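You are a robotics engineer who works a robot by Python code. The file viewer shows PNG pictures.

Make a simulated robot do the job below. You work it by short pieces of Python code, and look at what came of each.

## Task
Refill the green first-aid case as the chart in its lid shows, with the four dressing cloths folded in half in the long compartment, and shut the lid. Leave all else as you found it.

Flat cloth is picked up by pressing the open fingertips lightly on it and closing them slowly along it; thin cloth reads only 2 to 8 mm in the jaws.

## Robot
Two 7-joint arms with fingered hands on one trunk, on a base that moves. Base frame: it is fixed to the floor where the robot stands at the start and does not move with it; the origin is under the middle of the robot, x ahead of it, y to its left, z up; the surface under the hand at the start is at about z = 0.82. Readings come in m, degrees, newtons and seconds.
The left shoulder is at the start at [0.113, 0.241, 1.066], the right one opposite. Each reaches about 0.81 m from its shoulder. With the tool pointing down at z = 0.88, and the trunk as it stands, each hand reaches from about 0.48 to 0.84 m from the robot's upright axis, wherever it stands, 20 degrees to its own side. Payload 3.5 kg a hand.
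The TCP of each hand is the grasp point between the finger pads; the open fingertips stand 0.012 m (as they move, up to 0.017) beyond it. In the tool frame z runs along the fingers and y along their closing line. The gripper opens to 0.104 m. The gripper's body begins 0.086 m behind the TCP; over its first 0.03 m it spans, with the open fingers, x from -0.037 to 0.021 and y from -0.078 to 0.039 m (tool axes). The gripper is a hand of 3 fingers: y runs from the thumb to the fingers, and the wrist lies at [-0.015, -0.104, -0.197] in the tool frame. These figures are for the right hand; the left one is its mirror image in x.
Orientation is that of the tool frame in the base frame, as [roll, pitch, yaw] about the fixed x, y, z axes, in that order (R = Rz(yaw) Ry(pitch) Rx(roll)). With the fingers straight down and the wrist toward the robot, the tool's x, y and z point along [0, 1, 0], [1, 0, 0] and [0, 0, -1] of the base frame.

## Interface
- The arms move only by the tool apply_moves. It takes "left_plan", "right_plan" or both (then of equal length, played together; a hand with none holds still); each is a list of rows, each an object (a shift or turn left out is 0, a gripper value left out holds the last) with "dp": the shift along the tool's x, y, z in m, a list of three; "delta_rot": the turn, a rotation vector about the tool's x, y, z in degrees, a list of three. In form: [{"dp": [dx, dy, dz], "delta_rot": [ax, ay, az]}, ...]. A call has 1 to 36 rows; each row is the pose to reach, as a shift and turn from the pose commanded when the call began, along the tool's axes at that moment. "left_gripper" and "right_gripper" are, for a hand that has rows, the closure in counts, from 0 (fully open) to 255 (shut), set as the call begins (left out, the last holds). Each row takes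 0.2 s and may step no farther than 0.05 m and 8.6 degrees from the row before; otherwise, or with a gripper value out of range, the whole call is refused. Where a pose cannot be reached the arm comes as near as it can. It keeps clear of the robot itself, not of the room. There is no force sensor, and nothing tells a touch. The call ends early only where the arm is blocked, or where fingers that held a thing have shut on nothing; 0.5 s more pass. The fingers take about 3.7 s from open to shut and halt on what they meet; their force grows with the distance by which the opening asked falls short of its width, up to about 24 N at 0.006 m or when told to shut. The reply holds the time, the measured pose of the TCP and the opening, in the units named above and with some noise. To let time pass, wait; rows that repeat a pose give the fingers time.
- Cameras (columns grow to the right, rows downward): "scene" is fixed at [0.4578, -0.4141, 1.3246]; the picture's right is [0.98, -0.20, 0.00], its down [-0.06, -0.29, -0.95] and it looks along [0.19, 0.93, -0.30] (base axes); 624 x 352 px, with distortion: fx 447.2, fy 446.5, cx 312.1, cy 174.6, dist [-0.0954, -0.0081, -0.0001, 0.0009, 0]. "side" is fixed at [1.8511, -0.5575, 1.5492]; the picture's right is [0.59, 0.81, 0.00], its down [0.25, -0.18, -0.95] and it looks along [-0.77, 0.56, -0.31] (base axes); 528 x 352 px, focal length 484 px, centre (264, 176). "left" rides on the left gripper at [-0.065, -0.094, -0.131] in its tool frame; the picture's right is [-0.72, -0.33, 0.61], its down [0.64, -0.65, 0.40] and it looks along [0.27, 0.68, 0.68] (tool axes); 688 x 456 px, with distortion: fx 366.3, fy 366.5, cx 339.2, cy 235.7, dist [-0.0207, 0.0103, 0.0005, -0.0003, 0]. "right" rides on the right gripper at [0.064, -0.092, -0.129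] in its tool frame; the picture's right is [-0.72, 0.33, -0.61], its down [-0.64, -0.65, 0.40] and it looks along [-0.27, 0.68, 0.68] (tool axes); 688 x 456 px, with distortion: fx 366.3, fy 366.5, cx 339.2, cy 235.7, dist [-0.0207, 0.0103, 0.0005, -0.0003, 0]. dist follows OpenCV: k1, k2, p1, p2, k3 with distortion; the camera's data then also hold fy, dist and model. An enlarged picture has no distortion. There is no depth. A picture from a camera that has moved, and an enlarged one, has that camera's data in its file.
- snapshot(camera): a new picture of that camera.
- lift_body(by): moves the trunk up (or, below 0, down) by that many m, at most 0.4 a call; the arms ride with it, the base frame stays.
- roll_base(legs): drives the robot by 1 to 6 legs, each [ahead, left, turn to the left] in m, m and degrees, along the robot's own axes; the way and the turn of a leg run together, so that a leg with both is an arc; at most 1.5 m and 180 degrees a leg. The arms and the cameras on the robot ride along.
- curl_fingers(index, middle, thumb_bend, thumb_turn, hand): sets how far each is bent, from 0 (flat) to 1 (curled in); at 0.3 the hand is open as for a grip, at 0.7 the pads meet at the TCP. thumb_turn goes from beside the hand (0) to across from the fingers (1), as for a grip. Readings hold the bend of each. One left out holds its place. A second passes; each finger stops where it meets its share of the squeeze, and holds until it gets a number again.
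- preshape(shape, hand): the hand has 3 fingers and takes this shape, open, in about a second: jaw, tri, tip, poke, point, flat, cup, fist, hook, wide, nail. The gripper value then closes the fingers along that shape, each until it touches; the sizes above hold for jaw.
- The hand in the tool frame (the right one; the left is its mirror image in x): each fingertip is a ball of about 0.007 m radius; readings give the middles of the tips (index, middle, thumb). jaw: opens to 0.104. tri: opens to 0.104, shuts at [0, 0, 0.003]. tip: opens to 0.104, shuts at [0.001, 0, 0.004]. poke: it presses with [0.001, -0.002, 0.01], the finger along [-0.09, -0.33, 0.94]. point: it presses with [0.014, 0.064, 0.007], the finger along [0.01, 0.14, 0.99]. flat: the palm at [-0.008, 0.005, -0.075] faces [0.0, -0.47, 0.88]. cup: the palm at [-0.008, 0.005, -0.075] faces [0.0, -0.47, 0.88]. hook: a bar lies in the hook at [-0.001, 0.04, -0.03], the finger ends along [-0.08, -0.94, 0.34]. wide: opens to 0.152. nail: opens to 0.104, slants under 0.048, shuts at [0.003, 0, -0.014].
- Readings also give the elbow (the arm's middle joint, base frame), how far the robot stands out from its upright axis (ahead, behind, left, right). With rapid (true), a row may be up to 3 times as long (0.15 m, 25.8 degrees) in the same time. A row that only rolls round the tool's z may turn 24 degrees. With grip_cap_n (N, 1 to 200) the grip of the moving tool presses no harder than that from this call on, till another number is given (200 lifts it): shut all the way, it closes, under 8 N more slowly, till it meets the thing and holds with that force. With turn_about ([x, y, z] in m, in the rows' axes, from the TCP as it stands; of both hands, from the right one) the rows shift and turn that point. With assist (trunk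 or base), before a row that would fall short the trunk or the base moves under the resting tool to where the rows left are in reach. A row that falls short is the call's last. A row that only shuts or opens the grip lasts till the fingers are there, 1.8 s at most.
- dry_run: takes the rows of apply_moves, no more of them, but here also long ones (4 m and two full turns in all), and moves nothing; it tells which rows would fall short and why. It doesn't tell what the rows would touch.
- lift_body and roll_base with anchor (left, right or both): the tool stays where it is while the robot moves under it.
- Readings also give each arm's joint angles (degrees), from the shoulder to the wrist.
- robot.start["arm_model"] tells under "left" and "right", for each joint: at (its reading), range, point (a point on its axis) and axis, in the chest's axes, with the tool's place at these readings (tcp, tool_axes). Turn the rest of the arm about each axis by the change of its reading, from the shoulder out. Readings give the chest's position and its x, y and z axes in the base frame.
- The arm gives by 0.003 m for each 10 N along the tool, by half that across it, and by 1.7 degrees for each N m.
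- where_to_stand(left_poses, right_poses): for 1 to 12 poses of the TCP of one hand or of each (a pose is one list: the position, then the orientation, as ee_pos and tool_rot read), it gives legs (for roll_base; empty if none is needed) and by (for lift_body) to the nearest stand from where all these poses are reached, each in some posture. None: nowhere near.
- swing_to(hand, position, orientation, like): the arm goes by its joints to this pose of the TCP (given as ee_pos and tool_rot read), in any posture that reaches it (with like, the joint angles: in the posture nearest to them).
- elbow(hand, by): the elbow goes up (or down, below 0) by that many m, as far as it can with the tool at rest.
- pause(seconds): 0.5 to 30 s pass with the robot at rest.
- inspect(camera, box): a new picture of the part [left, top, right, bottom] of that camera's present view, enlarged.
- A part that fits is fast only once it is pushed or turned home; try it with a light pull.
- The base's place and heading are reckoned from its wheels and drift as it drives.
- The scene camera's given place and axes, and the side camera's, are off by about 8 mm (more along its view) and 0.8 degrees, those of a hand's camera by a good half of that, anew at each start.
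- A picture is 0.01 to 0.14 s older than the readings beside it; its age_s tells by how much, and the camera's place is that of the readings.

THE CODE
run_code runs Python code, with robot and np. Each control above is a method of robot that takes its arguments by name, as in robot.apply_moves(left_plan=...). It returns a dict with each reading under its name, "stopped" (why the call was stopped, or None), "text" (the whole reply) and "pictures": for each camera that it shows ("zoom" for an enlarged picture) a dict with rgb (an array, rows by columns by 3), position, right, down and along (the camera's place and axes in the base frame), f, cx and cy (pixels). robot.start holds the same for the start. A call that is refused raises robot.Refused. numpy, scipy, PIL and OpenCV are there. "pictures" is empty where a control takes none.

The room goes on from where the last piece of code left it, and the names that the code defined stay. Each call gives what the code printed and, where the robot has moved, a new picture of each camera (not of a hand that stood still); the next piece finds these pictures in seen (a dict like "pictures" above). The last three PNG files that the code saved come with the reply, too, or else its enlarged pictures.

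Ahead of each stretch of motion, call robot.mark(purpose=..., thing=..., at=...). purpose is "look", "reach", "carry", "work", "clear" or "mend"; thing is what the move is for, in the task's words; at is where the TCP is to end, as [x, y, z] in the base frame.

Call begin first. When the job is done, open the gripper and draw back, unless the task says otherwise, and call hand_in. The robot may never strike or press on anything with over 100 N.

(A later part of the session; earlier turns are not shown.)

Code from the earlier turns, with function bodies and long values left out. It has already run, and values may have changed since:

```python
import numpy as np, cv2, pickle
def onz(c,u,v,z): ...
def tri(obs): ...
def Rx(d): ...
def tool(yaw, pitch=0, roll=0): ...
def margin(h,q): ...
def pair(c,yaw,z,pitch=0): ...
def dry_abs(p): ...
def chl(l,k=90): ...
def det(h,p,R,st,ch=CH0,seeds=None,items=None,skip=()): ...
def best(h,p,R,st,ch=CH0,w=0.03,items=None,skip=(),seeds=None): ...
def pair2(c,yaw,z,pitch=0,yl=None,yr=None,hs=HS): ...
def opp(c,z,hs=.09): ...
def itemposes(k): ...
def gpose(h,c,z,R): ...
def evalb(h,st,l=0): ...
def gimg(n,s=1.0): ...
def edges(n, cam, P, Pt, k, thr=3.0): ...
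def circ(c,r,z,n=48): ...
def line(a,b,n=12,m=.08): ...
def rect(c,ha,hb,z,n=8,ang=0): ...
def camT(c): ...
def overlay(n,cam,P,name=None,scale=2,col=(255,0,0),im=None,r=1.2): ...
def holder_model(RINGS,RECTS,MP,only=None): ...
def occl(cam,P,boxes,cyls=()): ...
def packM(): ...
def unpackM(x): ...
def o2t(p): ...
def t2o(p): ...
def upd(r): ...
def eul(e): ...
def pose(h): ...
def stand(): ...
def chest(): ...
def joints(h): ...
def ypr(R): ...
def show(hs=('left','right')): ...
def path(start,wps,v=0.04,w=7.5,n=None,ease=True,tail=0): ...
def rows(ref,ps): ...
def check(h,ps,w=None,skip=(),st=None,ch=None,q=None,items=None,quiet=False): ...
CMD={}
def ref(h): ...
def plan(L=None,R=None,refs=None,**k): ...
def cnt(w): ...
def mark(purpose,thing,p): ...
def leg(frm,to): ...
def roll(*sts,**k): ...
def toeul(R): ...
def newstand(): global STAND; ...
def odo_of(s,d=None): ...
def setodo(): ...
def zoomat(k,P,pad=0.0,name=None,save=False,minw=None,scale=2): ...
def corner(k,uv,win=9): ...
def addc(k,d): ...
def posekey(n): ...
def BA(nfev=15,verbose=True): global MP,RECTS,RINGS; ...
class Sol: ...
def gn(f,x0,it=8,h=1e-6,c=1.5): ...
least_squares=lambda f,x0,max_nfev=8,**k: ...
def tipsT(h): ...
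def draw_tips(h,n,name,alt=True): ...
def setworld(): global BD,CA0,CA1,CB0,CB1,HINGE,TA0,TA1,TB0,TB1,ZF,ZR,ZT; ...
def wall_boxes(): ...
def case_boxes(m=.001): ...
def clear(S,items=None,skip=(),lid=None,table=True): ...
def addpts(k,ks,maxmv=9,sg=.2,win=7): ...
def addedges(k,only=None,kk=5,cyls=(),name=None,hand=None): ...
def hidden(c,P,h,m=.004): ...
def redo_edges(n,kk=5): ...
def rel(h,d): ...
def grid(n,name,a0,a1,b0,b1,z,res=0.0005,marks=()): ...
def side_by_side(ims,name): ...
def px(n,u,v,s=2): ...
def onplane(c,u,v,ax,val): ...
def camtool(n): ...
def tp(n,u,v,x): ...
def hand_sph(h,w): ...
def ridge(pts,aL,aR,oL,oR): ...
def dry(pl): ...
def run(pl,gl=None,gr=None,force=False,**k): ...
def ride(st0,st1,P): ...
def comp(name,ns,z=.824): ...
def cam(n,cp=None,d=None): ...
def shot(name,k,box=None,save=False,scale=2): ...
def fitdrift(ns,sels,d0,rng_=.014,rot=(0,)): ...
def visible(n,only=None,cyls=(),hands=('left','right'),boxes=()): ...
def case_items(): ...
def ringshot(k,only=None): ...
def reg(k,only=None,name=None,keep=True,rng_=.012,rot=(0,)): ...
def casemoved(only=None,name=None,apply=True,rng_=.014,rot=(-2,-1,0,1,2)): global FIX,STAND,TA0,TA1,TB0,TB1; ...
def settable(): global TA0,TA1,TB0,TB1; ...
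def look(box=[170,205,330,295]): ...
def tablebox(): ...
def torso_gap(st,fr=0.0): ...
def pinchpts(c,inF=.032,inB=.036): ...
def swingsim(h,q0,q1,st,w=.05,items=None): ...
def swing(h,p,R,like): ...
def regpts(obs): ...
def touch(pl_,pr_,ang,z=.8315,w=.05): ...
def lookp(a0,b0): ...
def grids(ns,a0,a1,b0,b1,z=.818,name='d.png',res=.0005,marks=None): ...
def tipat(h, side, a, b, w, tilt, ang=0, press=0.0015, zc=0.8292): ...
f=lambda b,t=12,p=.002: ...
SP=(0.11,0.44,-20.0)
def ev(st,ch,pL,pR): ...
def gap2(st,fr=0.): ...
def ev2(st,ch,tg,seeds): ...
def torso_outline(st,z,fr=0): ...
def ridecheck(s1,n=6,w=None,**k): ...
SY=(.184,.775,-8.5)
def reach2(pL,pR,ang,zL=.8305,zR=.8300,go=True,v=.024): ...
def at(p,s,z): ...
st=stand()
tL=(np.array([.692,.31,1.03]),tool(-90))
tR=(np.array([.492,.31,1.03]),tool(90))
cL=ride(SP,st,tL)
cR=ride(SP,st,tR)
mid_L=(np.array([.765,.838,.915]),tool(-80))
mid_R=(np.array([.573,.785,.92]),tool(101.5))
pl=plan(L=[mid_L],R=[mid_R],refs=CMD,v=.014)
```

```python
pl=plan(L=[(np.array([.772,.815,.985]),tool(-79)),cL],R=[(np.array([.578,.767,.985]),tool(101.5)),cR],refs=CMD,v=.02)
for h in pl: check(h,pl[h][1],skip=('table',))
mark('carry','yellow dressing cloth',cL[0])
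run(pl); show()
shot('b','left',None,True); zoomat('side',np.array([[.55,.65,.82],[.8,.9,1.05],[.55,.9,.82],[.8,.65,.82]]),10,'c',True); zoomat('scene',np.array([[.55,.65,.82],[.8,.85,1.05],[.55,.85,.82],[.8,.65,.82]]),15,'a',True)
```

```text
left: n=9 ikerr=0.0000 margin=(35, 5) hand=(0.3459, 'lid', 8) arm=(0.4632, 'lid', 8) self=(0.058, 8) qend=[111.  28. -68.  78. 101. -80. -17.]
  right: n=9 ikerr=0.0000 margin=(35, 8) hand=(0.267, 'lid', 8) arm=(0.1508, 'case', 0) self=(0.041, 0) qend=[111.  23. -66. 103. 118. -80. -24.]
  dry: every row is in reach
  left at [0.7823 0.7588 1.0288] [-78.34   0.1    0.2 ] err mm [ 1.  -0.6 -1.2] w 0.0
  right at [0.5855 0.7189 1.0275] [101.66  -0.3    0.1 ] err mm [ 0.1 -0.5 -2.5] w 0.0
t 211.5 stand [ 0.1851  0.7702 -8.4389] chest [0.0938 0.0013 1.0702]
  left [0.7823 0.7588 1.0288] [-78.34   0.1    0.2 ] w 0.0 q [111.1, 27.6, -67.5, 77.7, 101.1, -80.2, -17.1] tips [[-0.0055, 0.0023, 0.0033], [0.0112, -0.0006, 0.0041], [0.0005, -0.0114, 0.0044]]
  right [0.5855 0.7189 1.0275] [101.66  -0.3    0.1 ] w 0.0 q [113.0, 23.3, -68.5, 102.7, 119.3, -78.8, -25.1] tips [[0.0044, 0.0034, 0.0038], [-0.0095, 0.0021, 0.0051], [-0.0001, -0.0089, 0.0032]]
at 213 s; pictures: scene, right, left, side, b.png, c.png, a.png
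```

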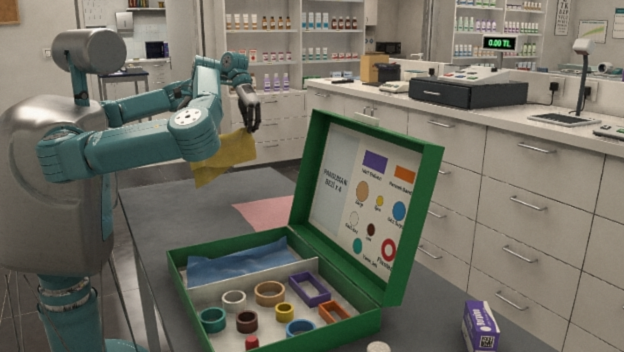

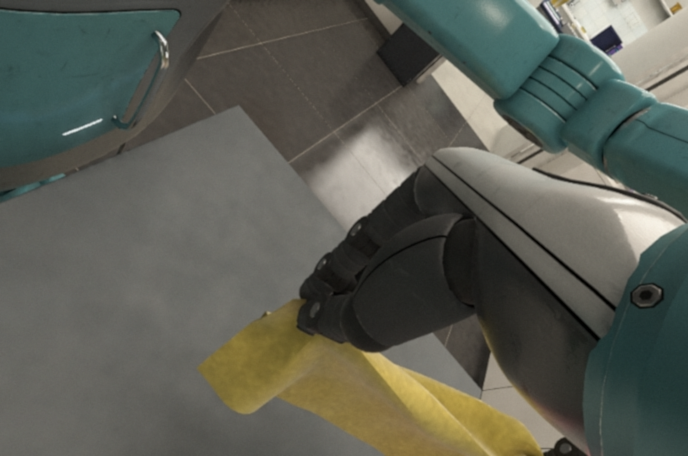

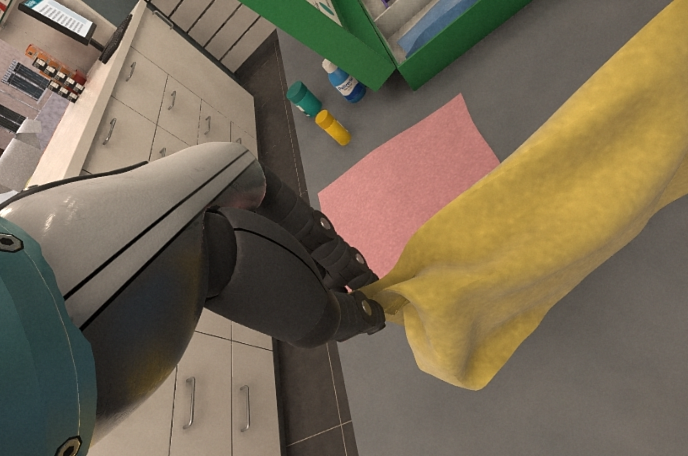

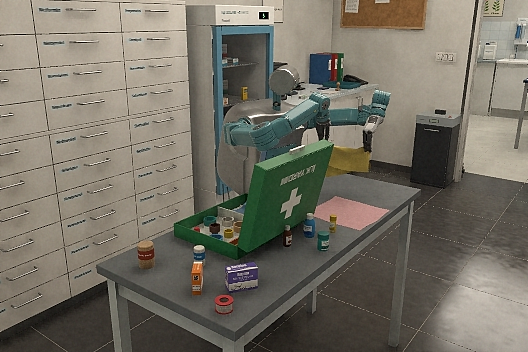

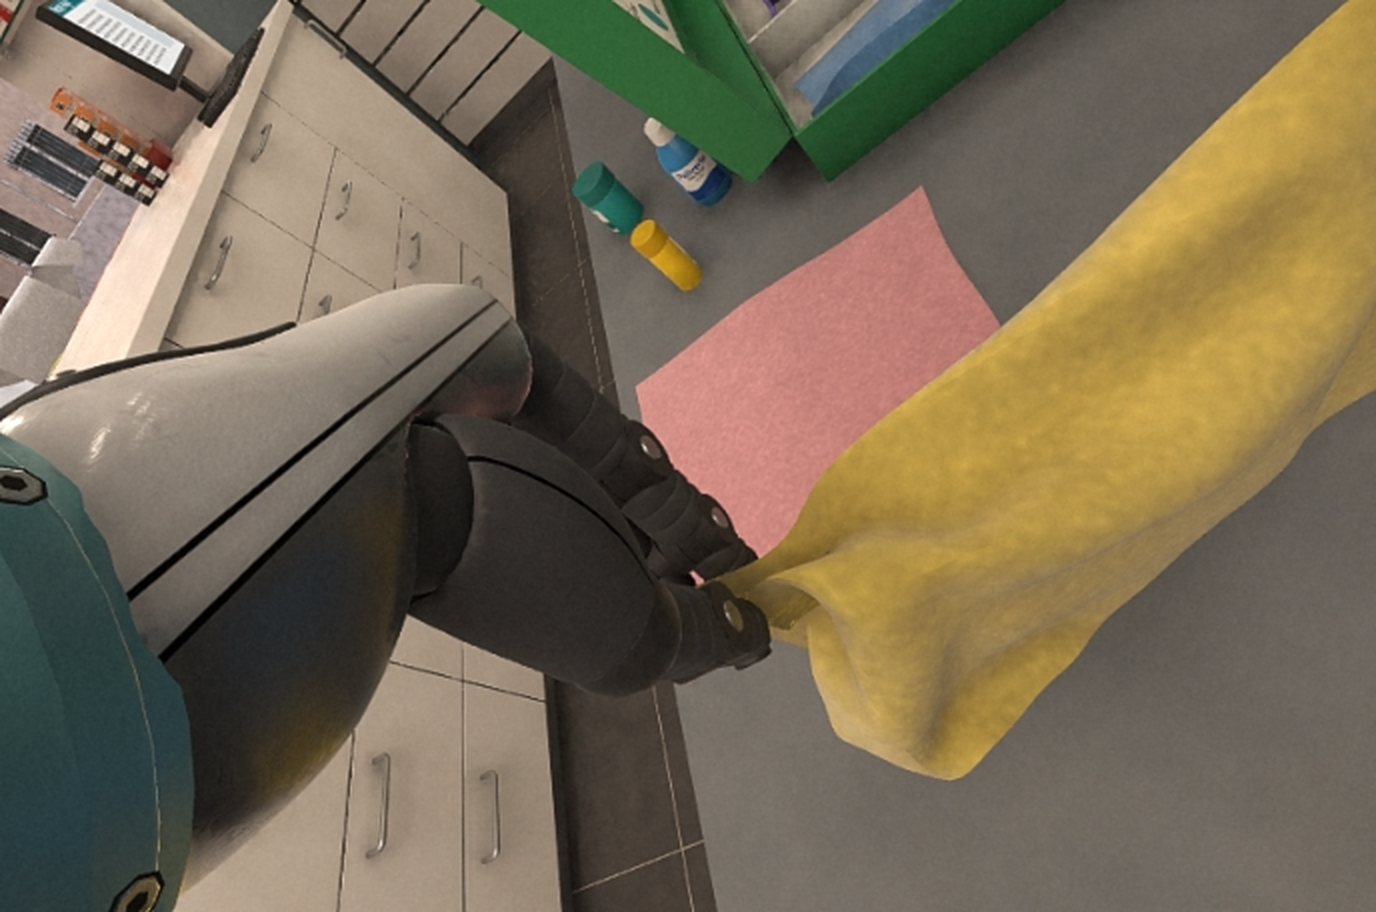

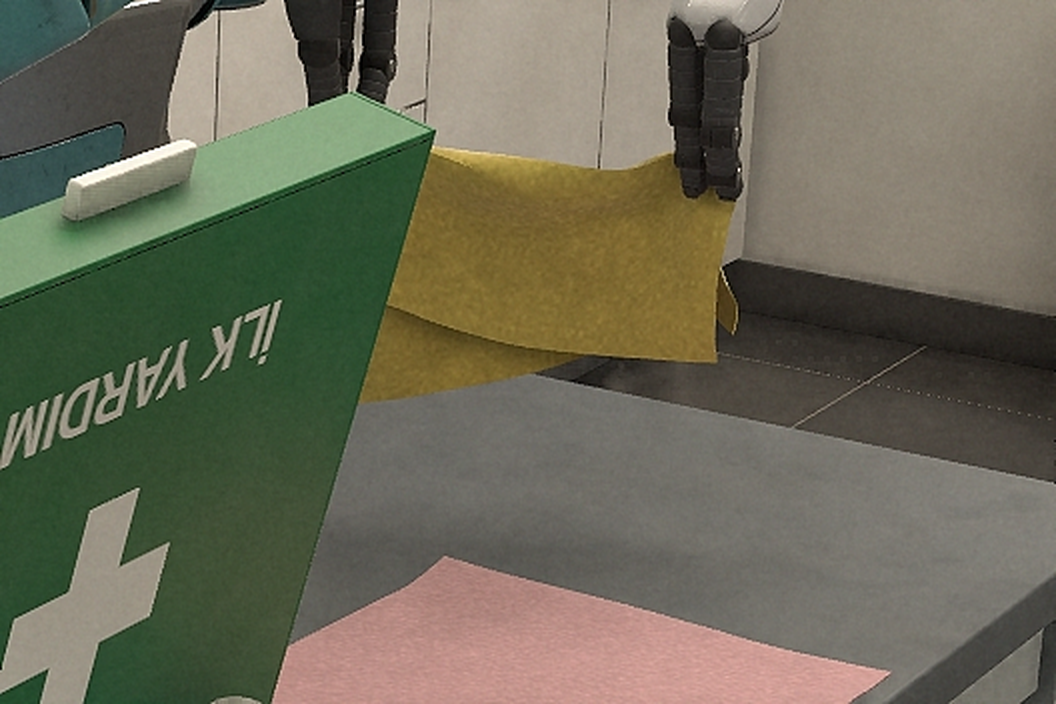

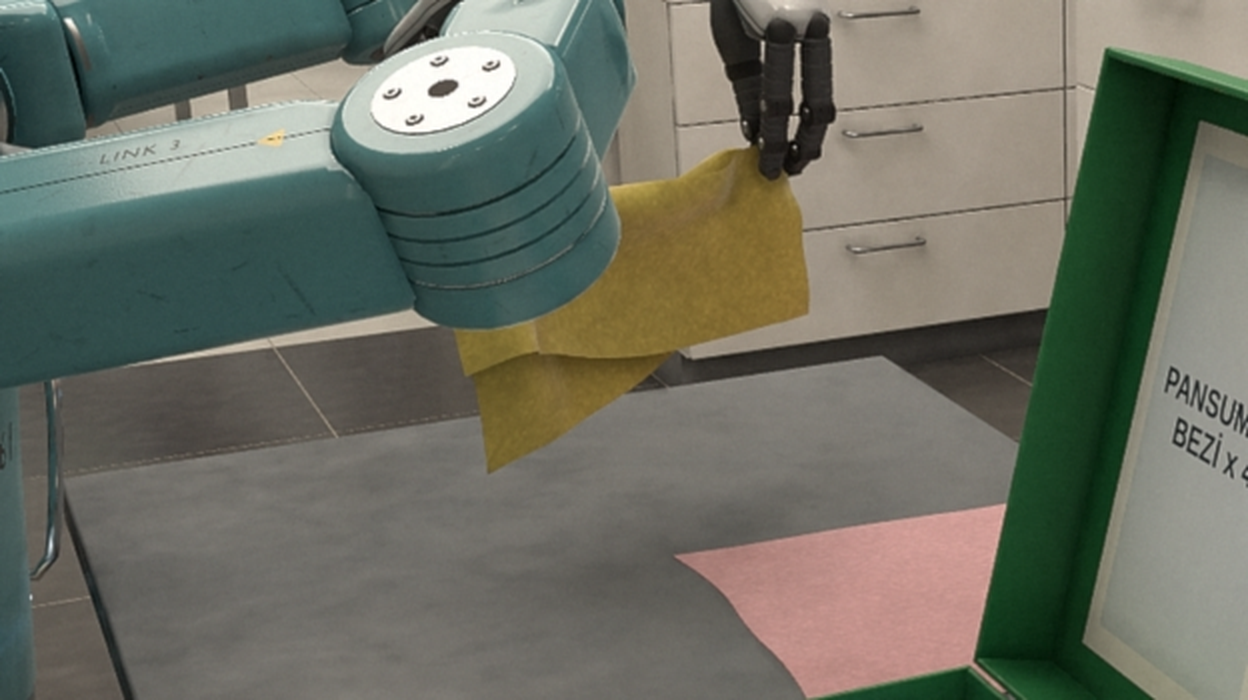

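```python
shot('e','right',None,True)
print('far +b',tri([px('b',955,778),px('c',737,333)]))
print('far -b',tri([px('a',809,313),px('c',717,362)]))
print('near -b',tri([px('a',466,375),px('e',396,740)]))
print('near +b',onplane(*px('a',488,473),1,.735))
print('kink',tri([px('b',835,735),px('c',722,268)]))
for p in [(955,778),(835,735),(1075,660),(1320,425)]:
    print(p,[onz(*px('b',*p),z).round(3) for z in(.99,.96,.93)])
```

```text
far +b (array([0.777 , 0.7995, 0.9298]), [0.0072, 0.0072])
far -b (array([0.7954, 0.7545, 0.9296]), [0.0, 0.0])
near -b (array([0.5749, 0.6826, 0.9423]), [0.0009, 0.0009])
near +b [0.5922 0.735  0.8671]
kink (array([0.7832, 0.7837, 0.9712]), [0.0022, 0.0022])
(955, 778) [array([0.752, 0.809, 0.99 ]), array([0.761, 0.803, 0.96 ]), array([0.77 , 0.797, 0.93 ])]
(835, 735) [array([0.777, 0.79 , 0.99 ]), array([0.79 , 0.781, 0.96 ]), array([0.803, 0.772, 0.93 ])]
(1075, 660) [array([0.718, 0.795, 0.99 ]), array([0.721, 0.787, 0.96 ]), array([0.724, 0.778, 0.93 ])]
(1320, 425) [array([0.655, 0.771, 0.99 ]), array([0.647, 0.758, 0.96 ]), array([0.64 , 0.746, 0.93 ])]
at 217 s; pictures: e.png
```

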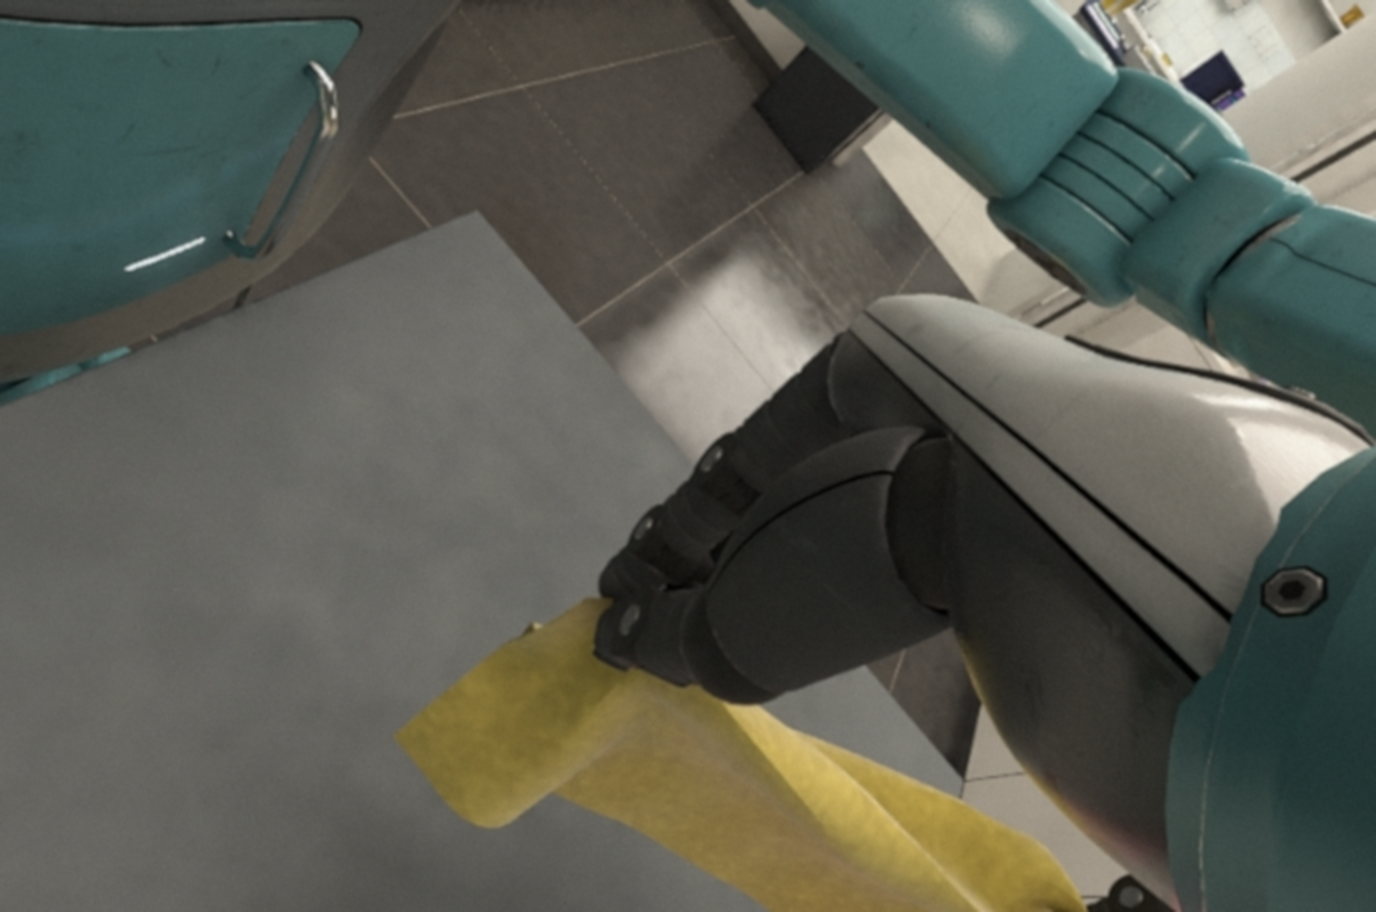

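```python
print('near +b',tri([px('a',488,473),px('e',535,625)]))
ridecheck(SP)
st=stand()
for s in np.linspace(0,1,6):
    s_=tuple(np.array(st)*(1-s)+np.array(SP)*s); print(ride(st,s_,(np.array([.5922,.735,.8671]),np.eye(3)))[0].round(3))
```

```text
near +b (array([0.6029, 0.7973, 0.8452]), [0.0025, 0.0025])
left (0.0372, 'lid') [0.6929 0.3092 1.0288]
right (0.1505, 'case') [0.492  0.3095 1.0275]
gap 0.016
[0.592 0.735 0.867]
[0.575 0.653 0.867]
[0.558 0.57  0.867]
[0.54  0.488 0.867]
[0.521 0.406 0.867]
[0.502 0.324 0.867]
at 217 s; pictures: none, as the robot has not moved
```

```python
mark('carry','yellow dressing cloth',[.692,.31,1.03])
roll(SP); newstand(); reg('left',name='e.png'); show()
shot('b','left',None,True); zoomat('scene',np.array([[.45,.2,.82],[.75,.37,1.05],[.45,.37,.82],[.75,.2,.82]]),15,'a',True)
```

```text
[[0.0084, -0.3391, -11.56]] -> [  0.1131   0.4386 -20.0389]
p39 left 597 hand shift mm [-3.7  4.3  0. ] deg 0.07 med px 0.13
t 219.1 stand [  0.1091   0.4422 -19.9668] chest [0.092  0.0015 1.0702]
  left [0.6904 0.3126 1.0287] [-89.87   0.2    0.2 ] w 0.0 q [111.0, 27.7, -67.5, 77.8, 101.1, -80.2, -17.1] tips [[-0.0055, 0.0023, 0.0033], [0.0112, -0.0006, 0.0041], [0.0005, -0.0114, 0.0044]]
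  right [0.4898 0.3131 1.0277] [90.13 -0.3   0.1 ] w 0.0 q [113.0, 23.2, -68.5, 102.6, 119.3, -78.9, -25.1] tips [[0.0044, 0.0034, 0.0038], [-0.0095, 0.0021, 0.0051], [-0.0001, -0.0089, 0.0032]]
at 221 s; pictures: scene, right, left, side, e.png, b.png, a.png
```

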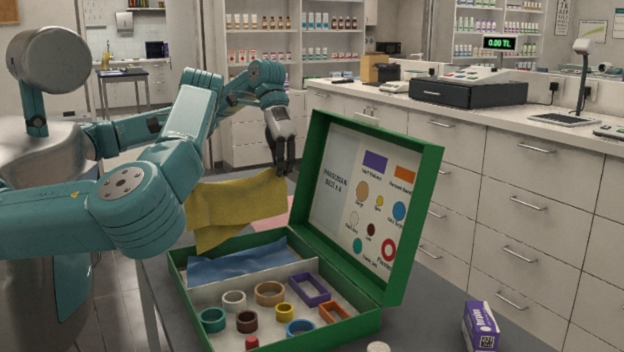

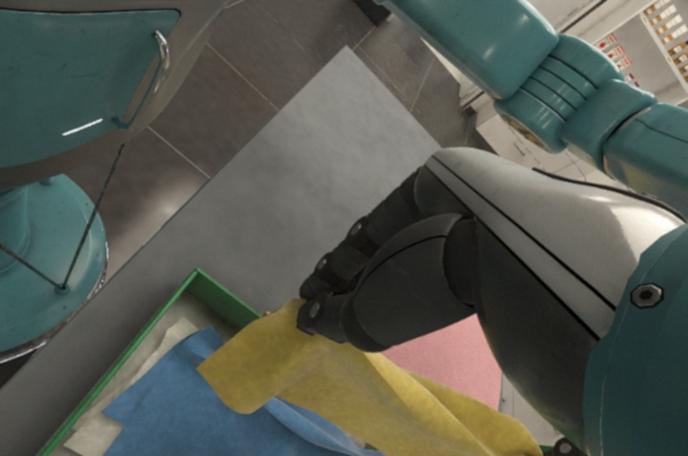

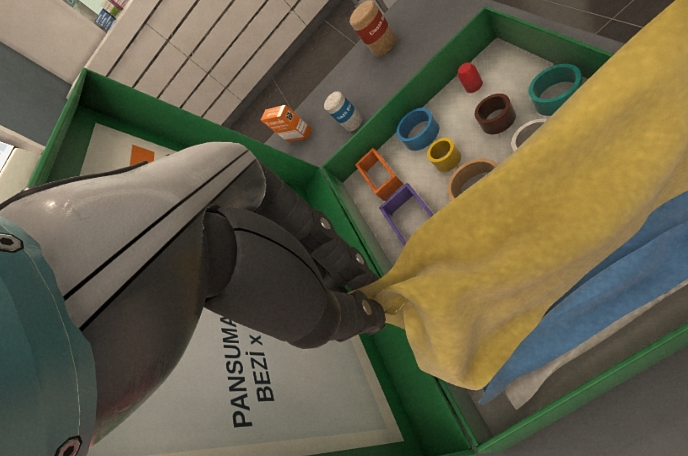

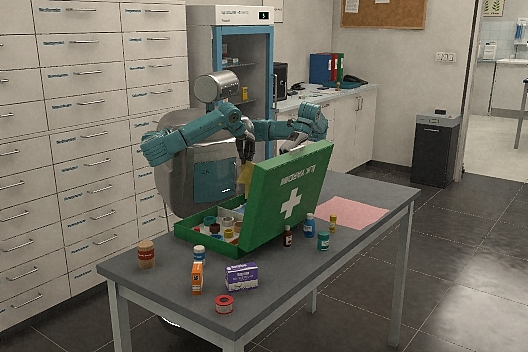

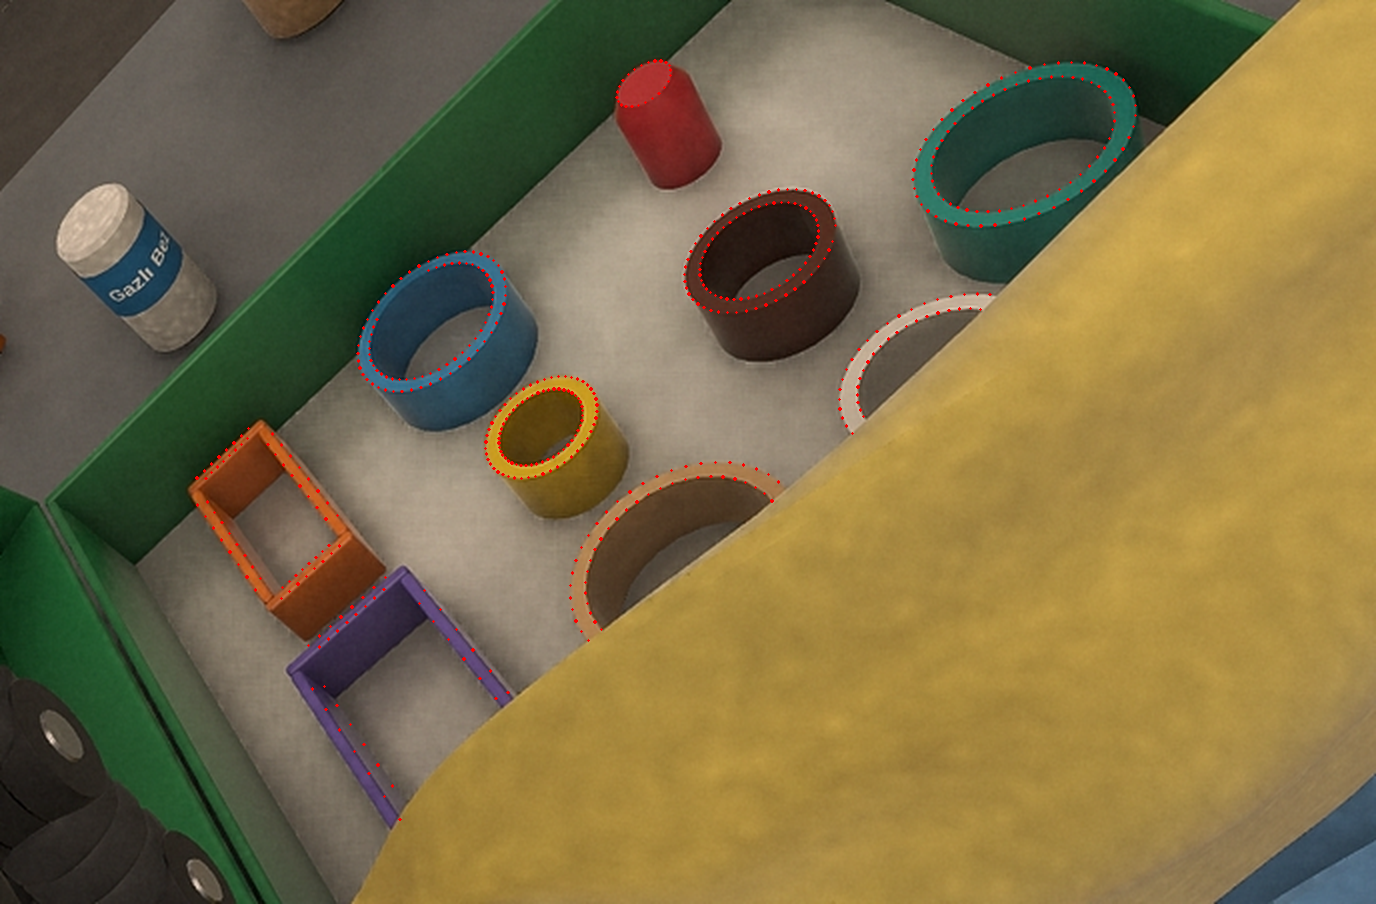

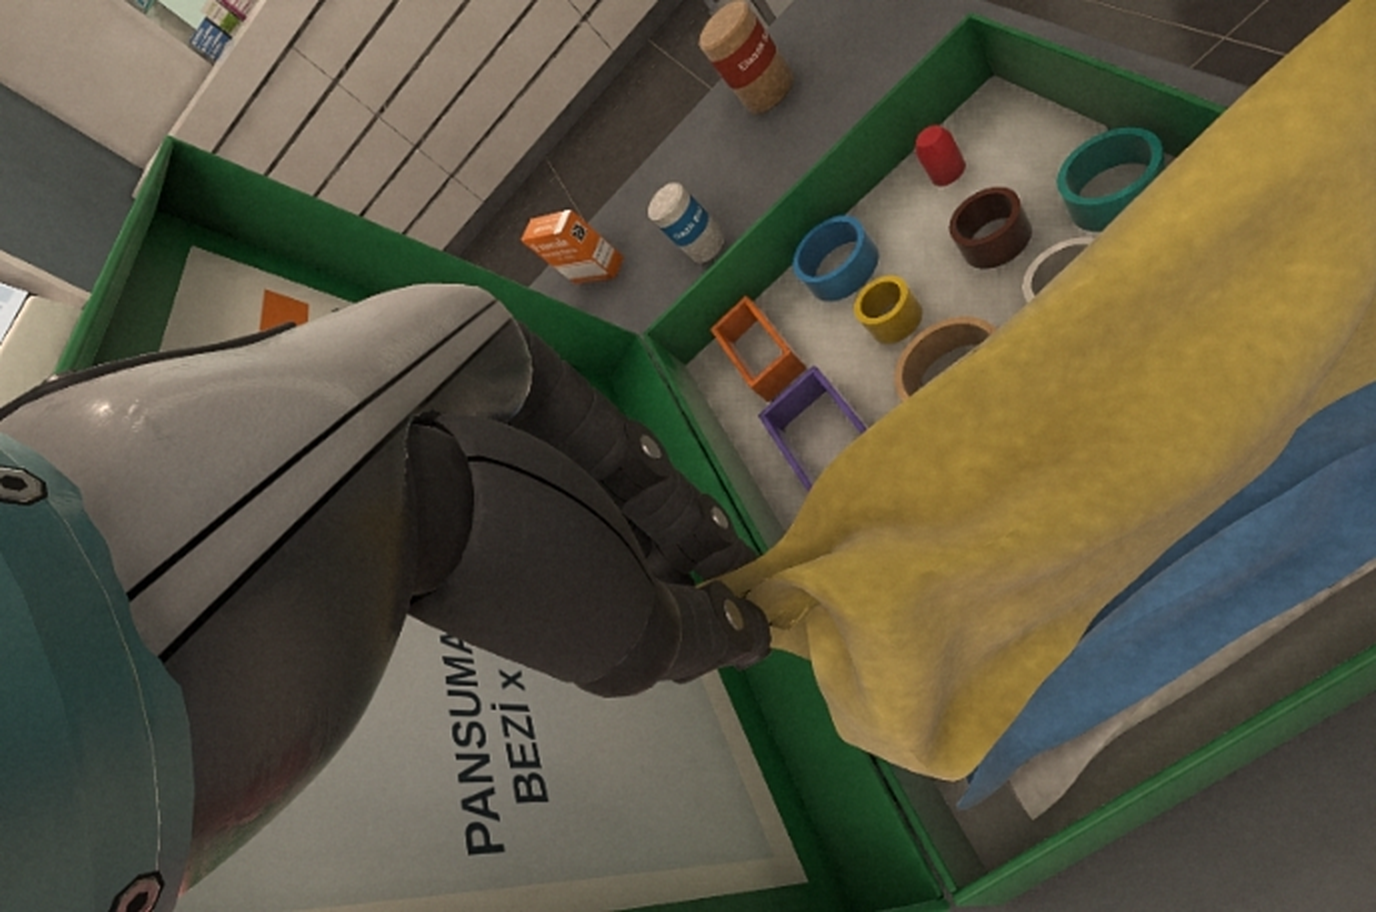

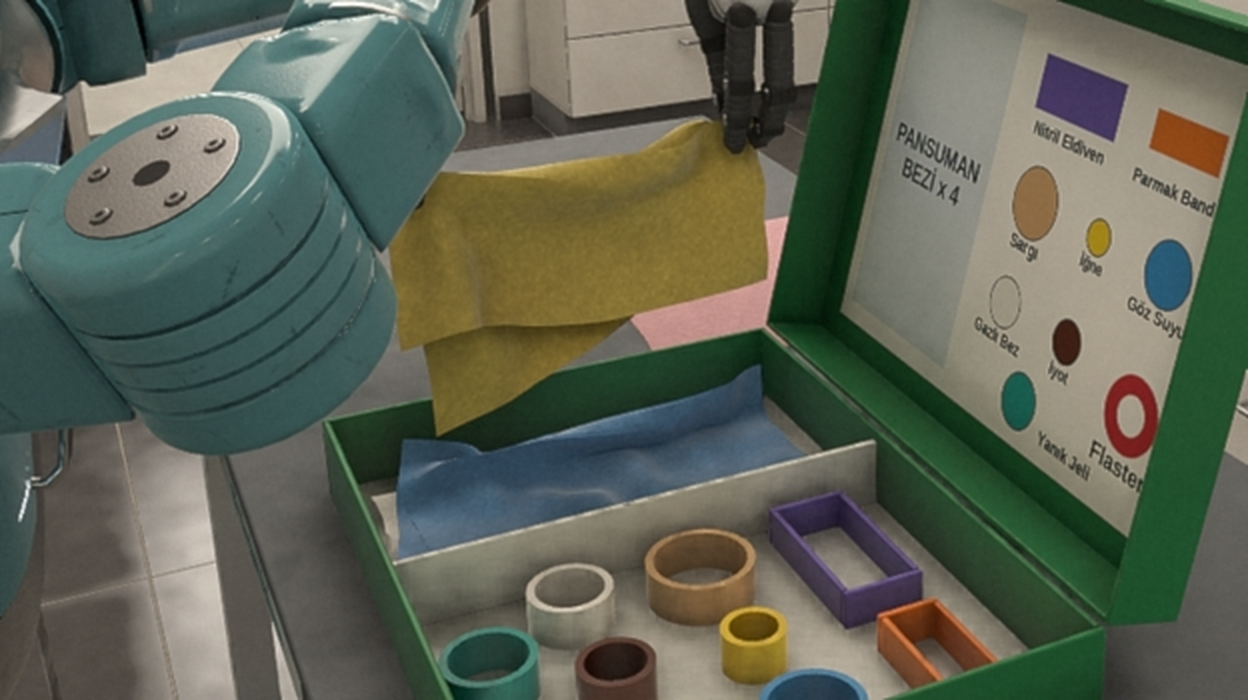

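```python
print(onplane(*px('a',438,432),1,.33),onplane(*px('a',438,432),1,.35), onplane(*px('a',768,278),1,.305),onplane(*px('a',402,348),1,.28))
def LR(bL,zL,bR,zR,aL=.688,d=.2,pR=0,pL=0):
    aR=aL-np.sqrt(d*d-(bL-bR)**2-(zL-zR)**2); return (np.array([aL,bL,zL]),tool(-90,pL)),(np.array([aR,bR,zR]),tool(90,pR))
W=[LR(.25,1.015,.265,1.028),LR(.18,.985,.215,1.02),LR(.16,.962,.20,1.0)]
pl=plan(L=[w[0] for w in W],R=[w[1] for w in W],v=.018)
for h in pl: check(h,pl[h][1],skip=('table',))
dry(pl); print(W[-1])
```

```text
[0.4973 0.33   0.863 ] [0.5013 0.35   0.8526] [0.7006 0.305  0.9308] [0.4721 0.28   0.9433]
  left: n=12 ikerr=0.0000 margin=(22, 11) hand=(0.0416, 'lid', 11) arm=(0.0516, 'lid', 11) self=(0.012, 11) qend=[108.  -1. -72.  47.  95. -71. -24.]
  right: n=12 ikerr=0.0000 margin=(28, 8) hand=(0.1277, 'case', 11) arm=(0.1933, 'case', 11) self=(0.052, 0) qend=[106.  38. -65. 102. 121. -87. -40.]
  dry: every row is in reach
((array([0.688, 0.16 , 0.962]), array([[ 1.,  0.,  0.],
       [ 0., -1.,  0.],
       [ 0.,  0., -1.]])), (array([0.4958, 0.2   , 1.    ]), array([[-1.,  0.,  0.],
       [ 0.,  1.,  0.],
       [ 0.,  0., -1.]])))
at 221 s; pictures: scene, side
```

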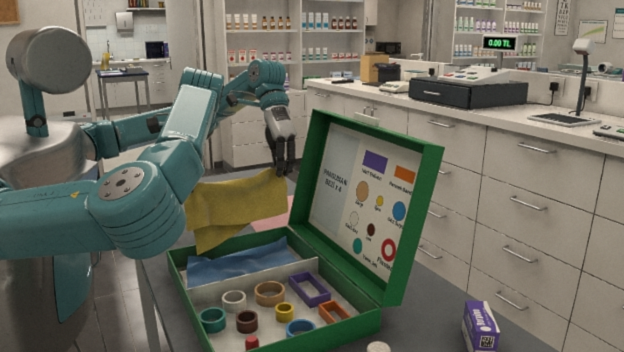

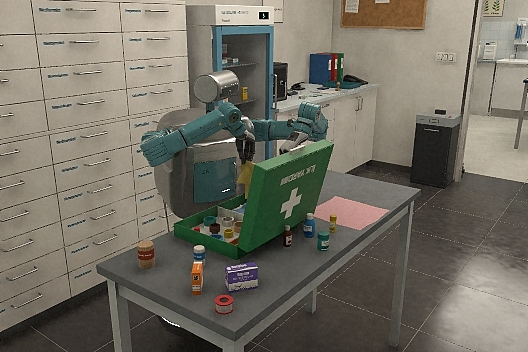

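```python
W=[LR(.25,1.015,.265,1.028),LR(.175,.988,.212,1.022),LR(.152,.968,.198,1.008),LR(.152,.95,.2,.995)]
pl=plan(L=[w[0] for w in W],R=[w[1] for w in W],v=.018)
for h in pl: check(h,pl[h][1],skip=('table',))
mark('carry','yellow dressing cloth',W[-1][0][0])
run(pl); show()
shot('b','left',None,True); shot('c','right',None,True); zoomat('scene',np.array([[.45,.15,.82],[.75,.37,1.0],[.45,.37,.82],[.75,.15,.82]]),5,'a',True)
```

```text
left: n=13 ikerr=0.0000 margin=(20, 10) hand=(0.0399, 'lid', 12) arm=(0.0498, 'lid', 12) self=(0.006, 10) qend=[107.  -2. -72.  44.  94. -70. -25.]
  right: n=13 ikerr=0.0000 margin=(27, 9) hand=(0.1227, 'case', 12) arm=(0.1904, 'case', 12) self=(0.052, 0) qend=[105.  38. -65. 102. 121. -86. -41.]
  dry: every row is in reach
  left at [0.6883 0.152  0.9495] [-89.97   0.1    0.1 ] err mm [ 0.3 -0.  -0.5] w 0.0
  right at [0.4992 0.199  0.9947] [90.13 -0.3   0.1 ] err mm [ 0.1 -1.  -0.3] w 0.0
t 224.1 stand [  0.109    0.4418 -19.9668] chest [0.0921 0.0015 1.0702]
  left [0.6883 0.152  0.9495] [-89.97   0.1    0.1 ] w 0.0 q [109.6, -1.4, -78.3, 44.6, 100.2, -67.4, -25.5] tips [[-0.0055, 0.0023, 0.0033], [0.0112, -0.0006, 0.0041], [0.0005, -0.0114, 0.0044]]
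  right [0.4992 0.199  0.9947] [90.13 -0.3   0.1 ] w 0.0 q [105.8, 38.0, -66.5, 101.4, 121.0, -86.2, -41.0] tips [[0.0044, 0.0034, 0.0038], [-0.0095, 0.0021, 0.0051], [-0.0001, -0.0089, 0.0032]]
at 225 s; pictures: scene, right, left, side, b.png, c.png, a.png
```

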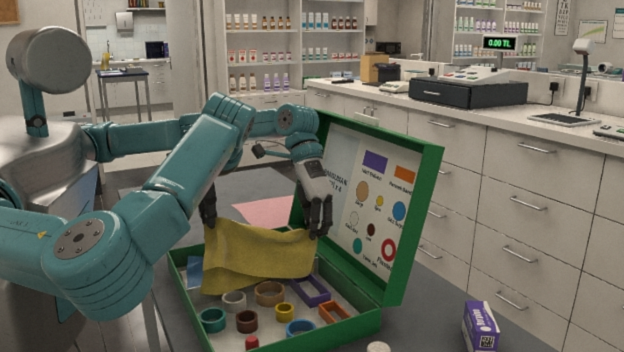

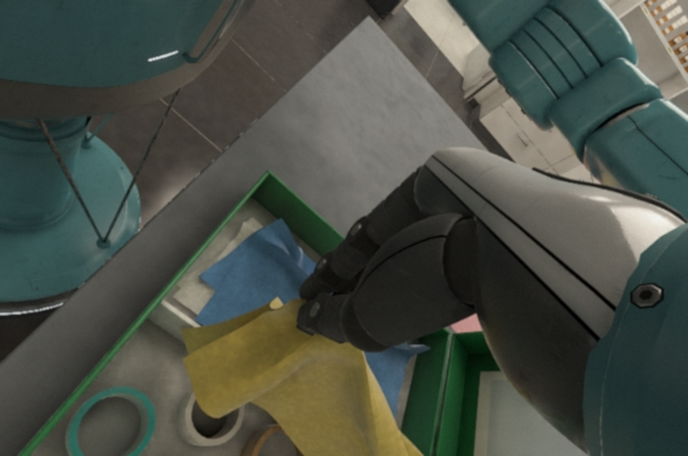

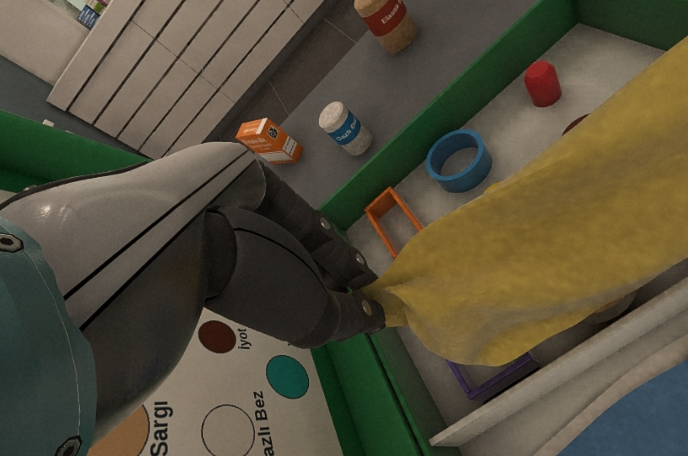

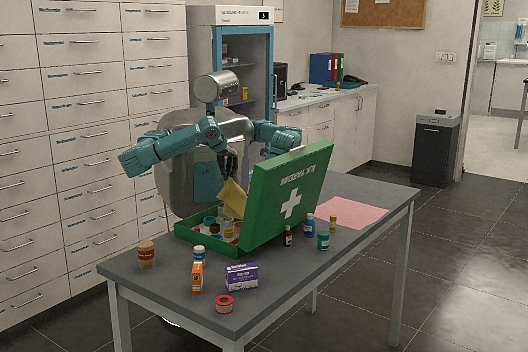

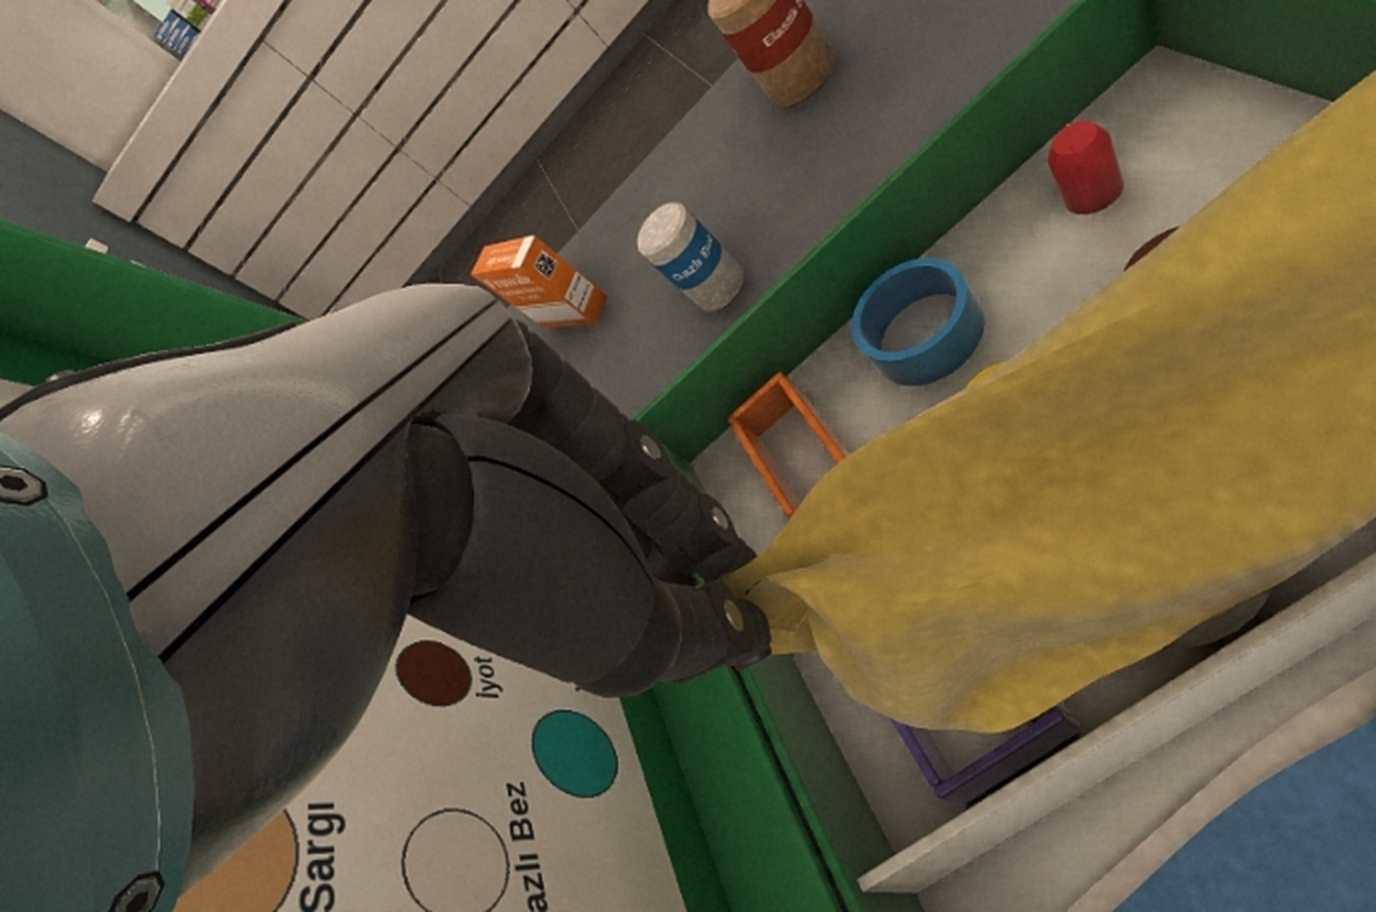

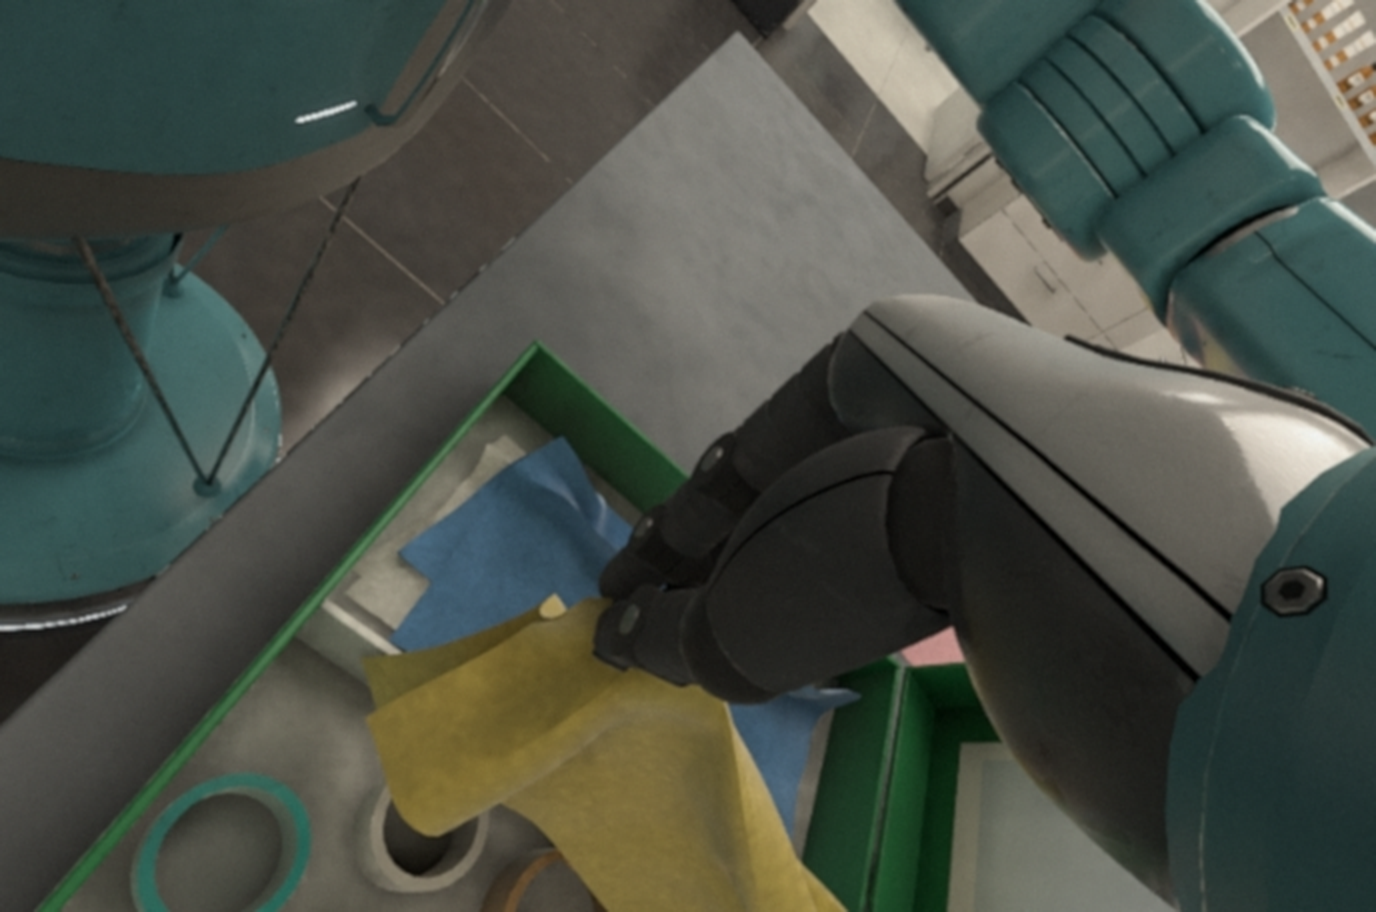

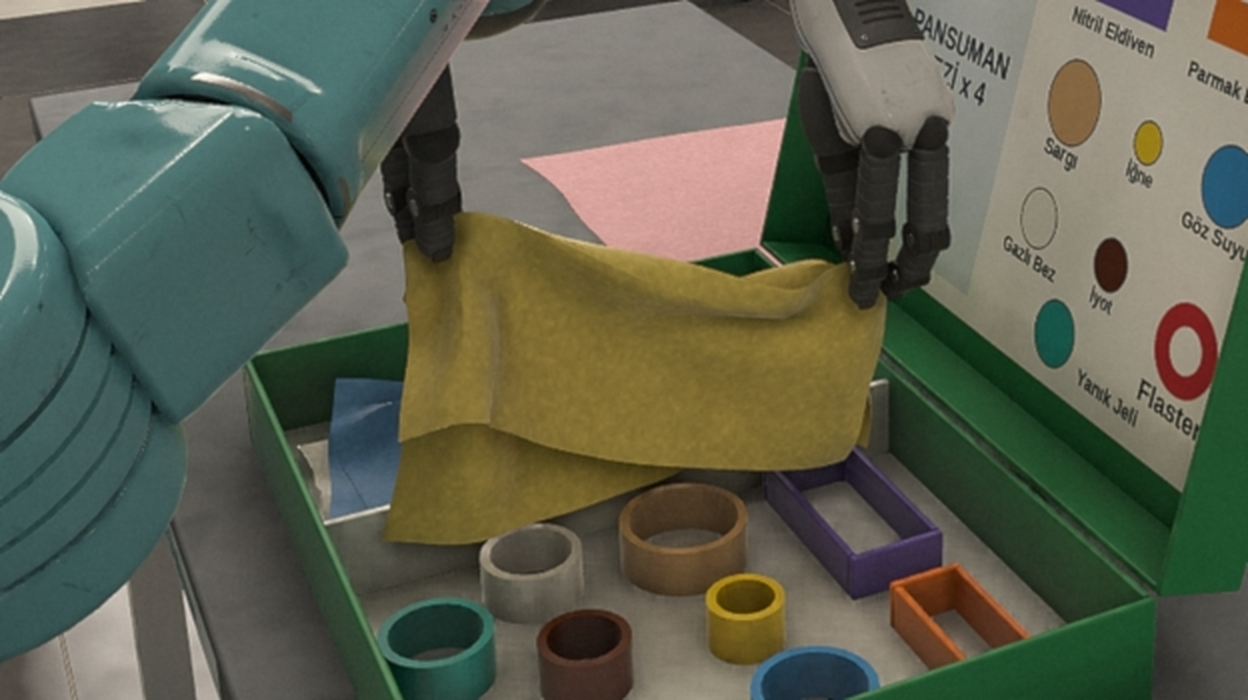

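```python
W=[LR(.178,.955,.222,1.022),LR(.195,.95,.232,1.015),LR(.212,.943,.228,.985)]
pl=plan(L=[w[0] for w in W],R=[w[1] for w in W],refs=CMD,v=.010)
for h in pl: check(h,pl[h][1],skip=('table',))
mark('work','yellow dressing cloth',W[-1][0][0])
run(pl); show()
shot('b','left',None,True); shot('c','right',None,True); zoomat('scene',np.array([[.45,.15,.82],[.75,.37,1.0],[.45,.37,.82],[.75,.15,.82]]),5,'a',True)
```

```text
left: n=10 ikerr=0.0000 margin=(22, 0) hand=(0.0396, 'lid', 8) arm=(0.0495, 'lid', 8) self=(0.011, 0) qend=[107.  13. -77.  65.  97. -68. -19.]
  right: n=10 ikerr=0.0000 margin=(28, 1) hand=(0.1139, 'case', 9) arm=(0.1838, 'case', 9) self=(0.067, 4) qend=[105.  36. -67. 105. 119. -83. -37.]
  dry: every row is in reach
  left at [0.6884 0.2117 0.9432] [-89.97   0.1    0.1 ] err mm [ 0.4 -0.3  0.2] w 0.0
  right at [0.4929 0.2276 0.9851] [90.13  0.1  -0.1 ] err mm [-0.2 -0.4  0.1] w 0.0
t 227.4 stand [  0.109    0.4418 -19.9668] chest [0.0922 0.0016 1.07  ]
  left [0.6884 0.2117 0.9432] [-89.97   0.1    0.1 ] w 0.0 q [108.4, 13.3, -79.8, 65.4, 99.8, -65.9, -19.1] tips [[-0.0055, 0.0023, 0.0033], [0.0112, -0.0006, 0.0041], [0.0005, -0.0114, 0.0044]]
  right [0.4929 0.2276 0.9851] [90.13  0.1  -0.1 ] w 0.0 q [105.5, 36.3, -67.9, 105.3, 119.5, -82.0, -37.1] tips [[0.0044, 0.0034, 0.0038], [-0.0095, 0.0021, 0.0051], [-0.0001, -0.0089, 0.0032]]
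at 228 s; pictures: scene, right, left, side, b.png, c.png, a.png
```

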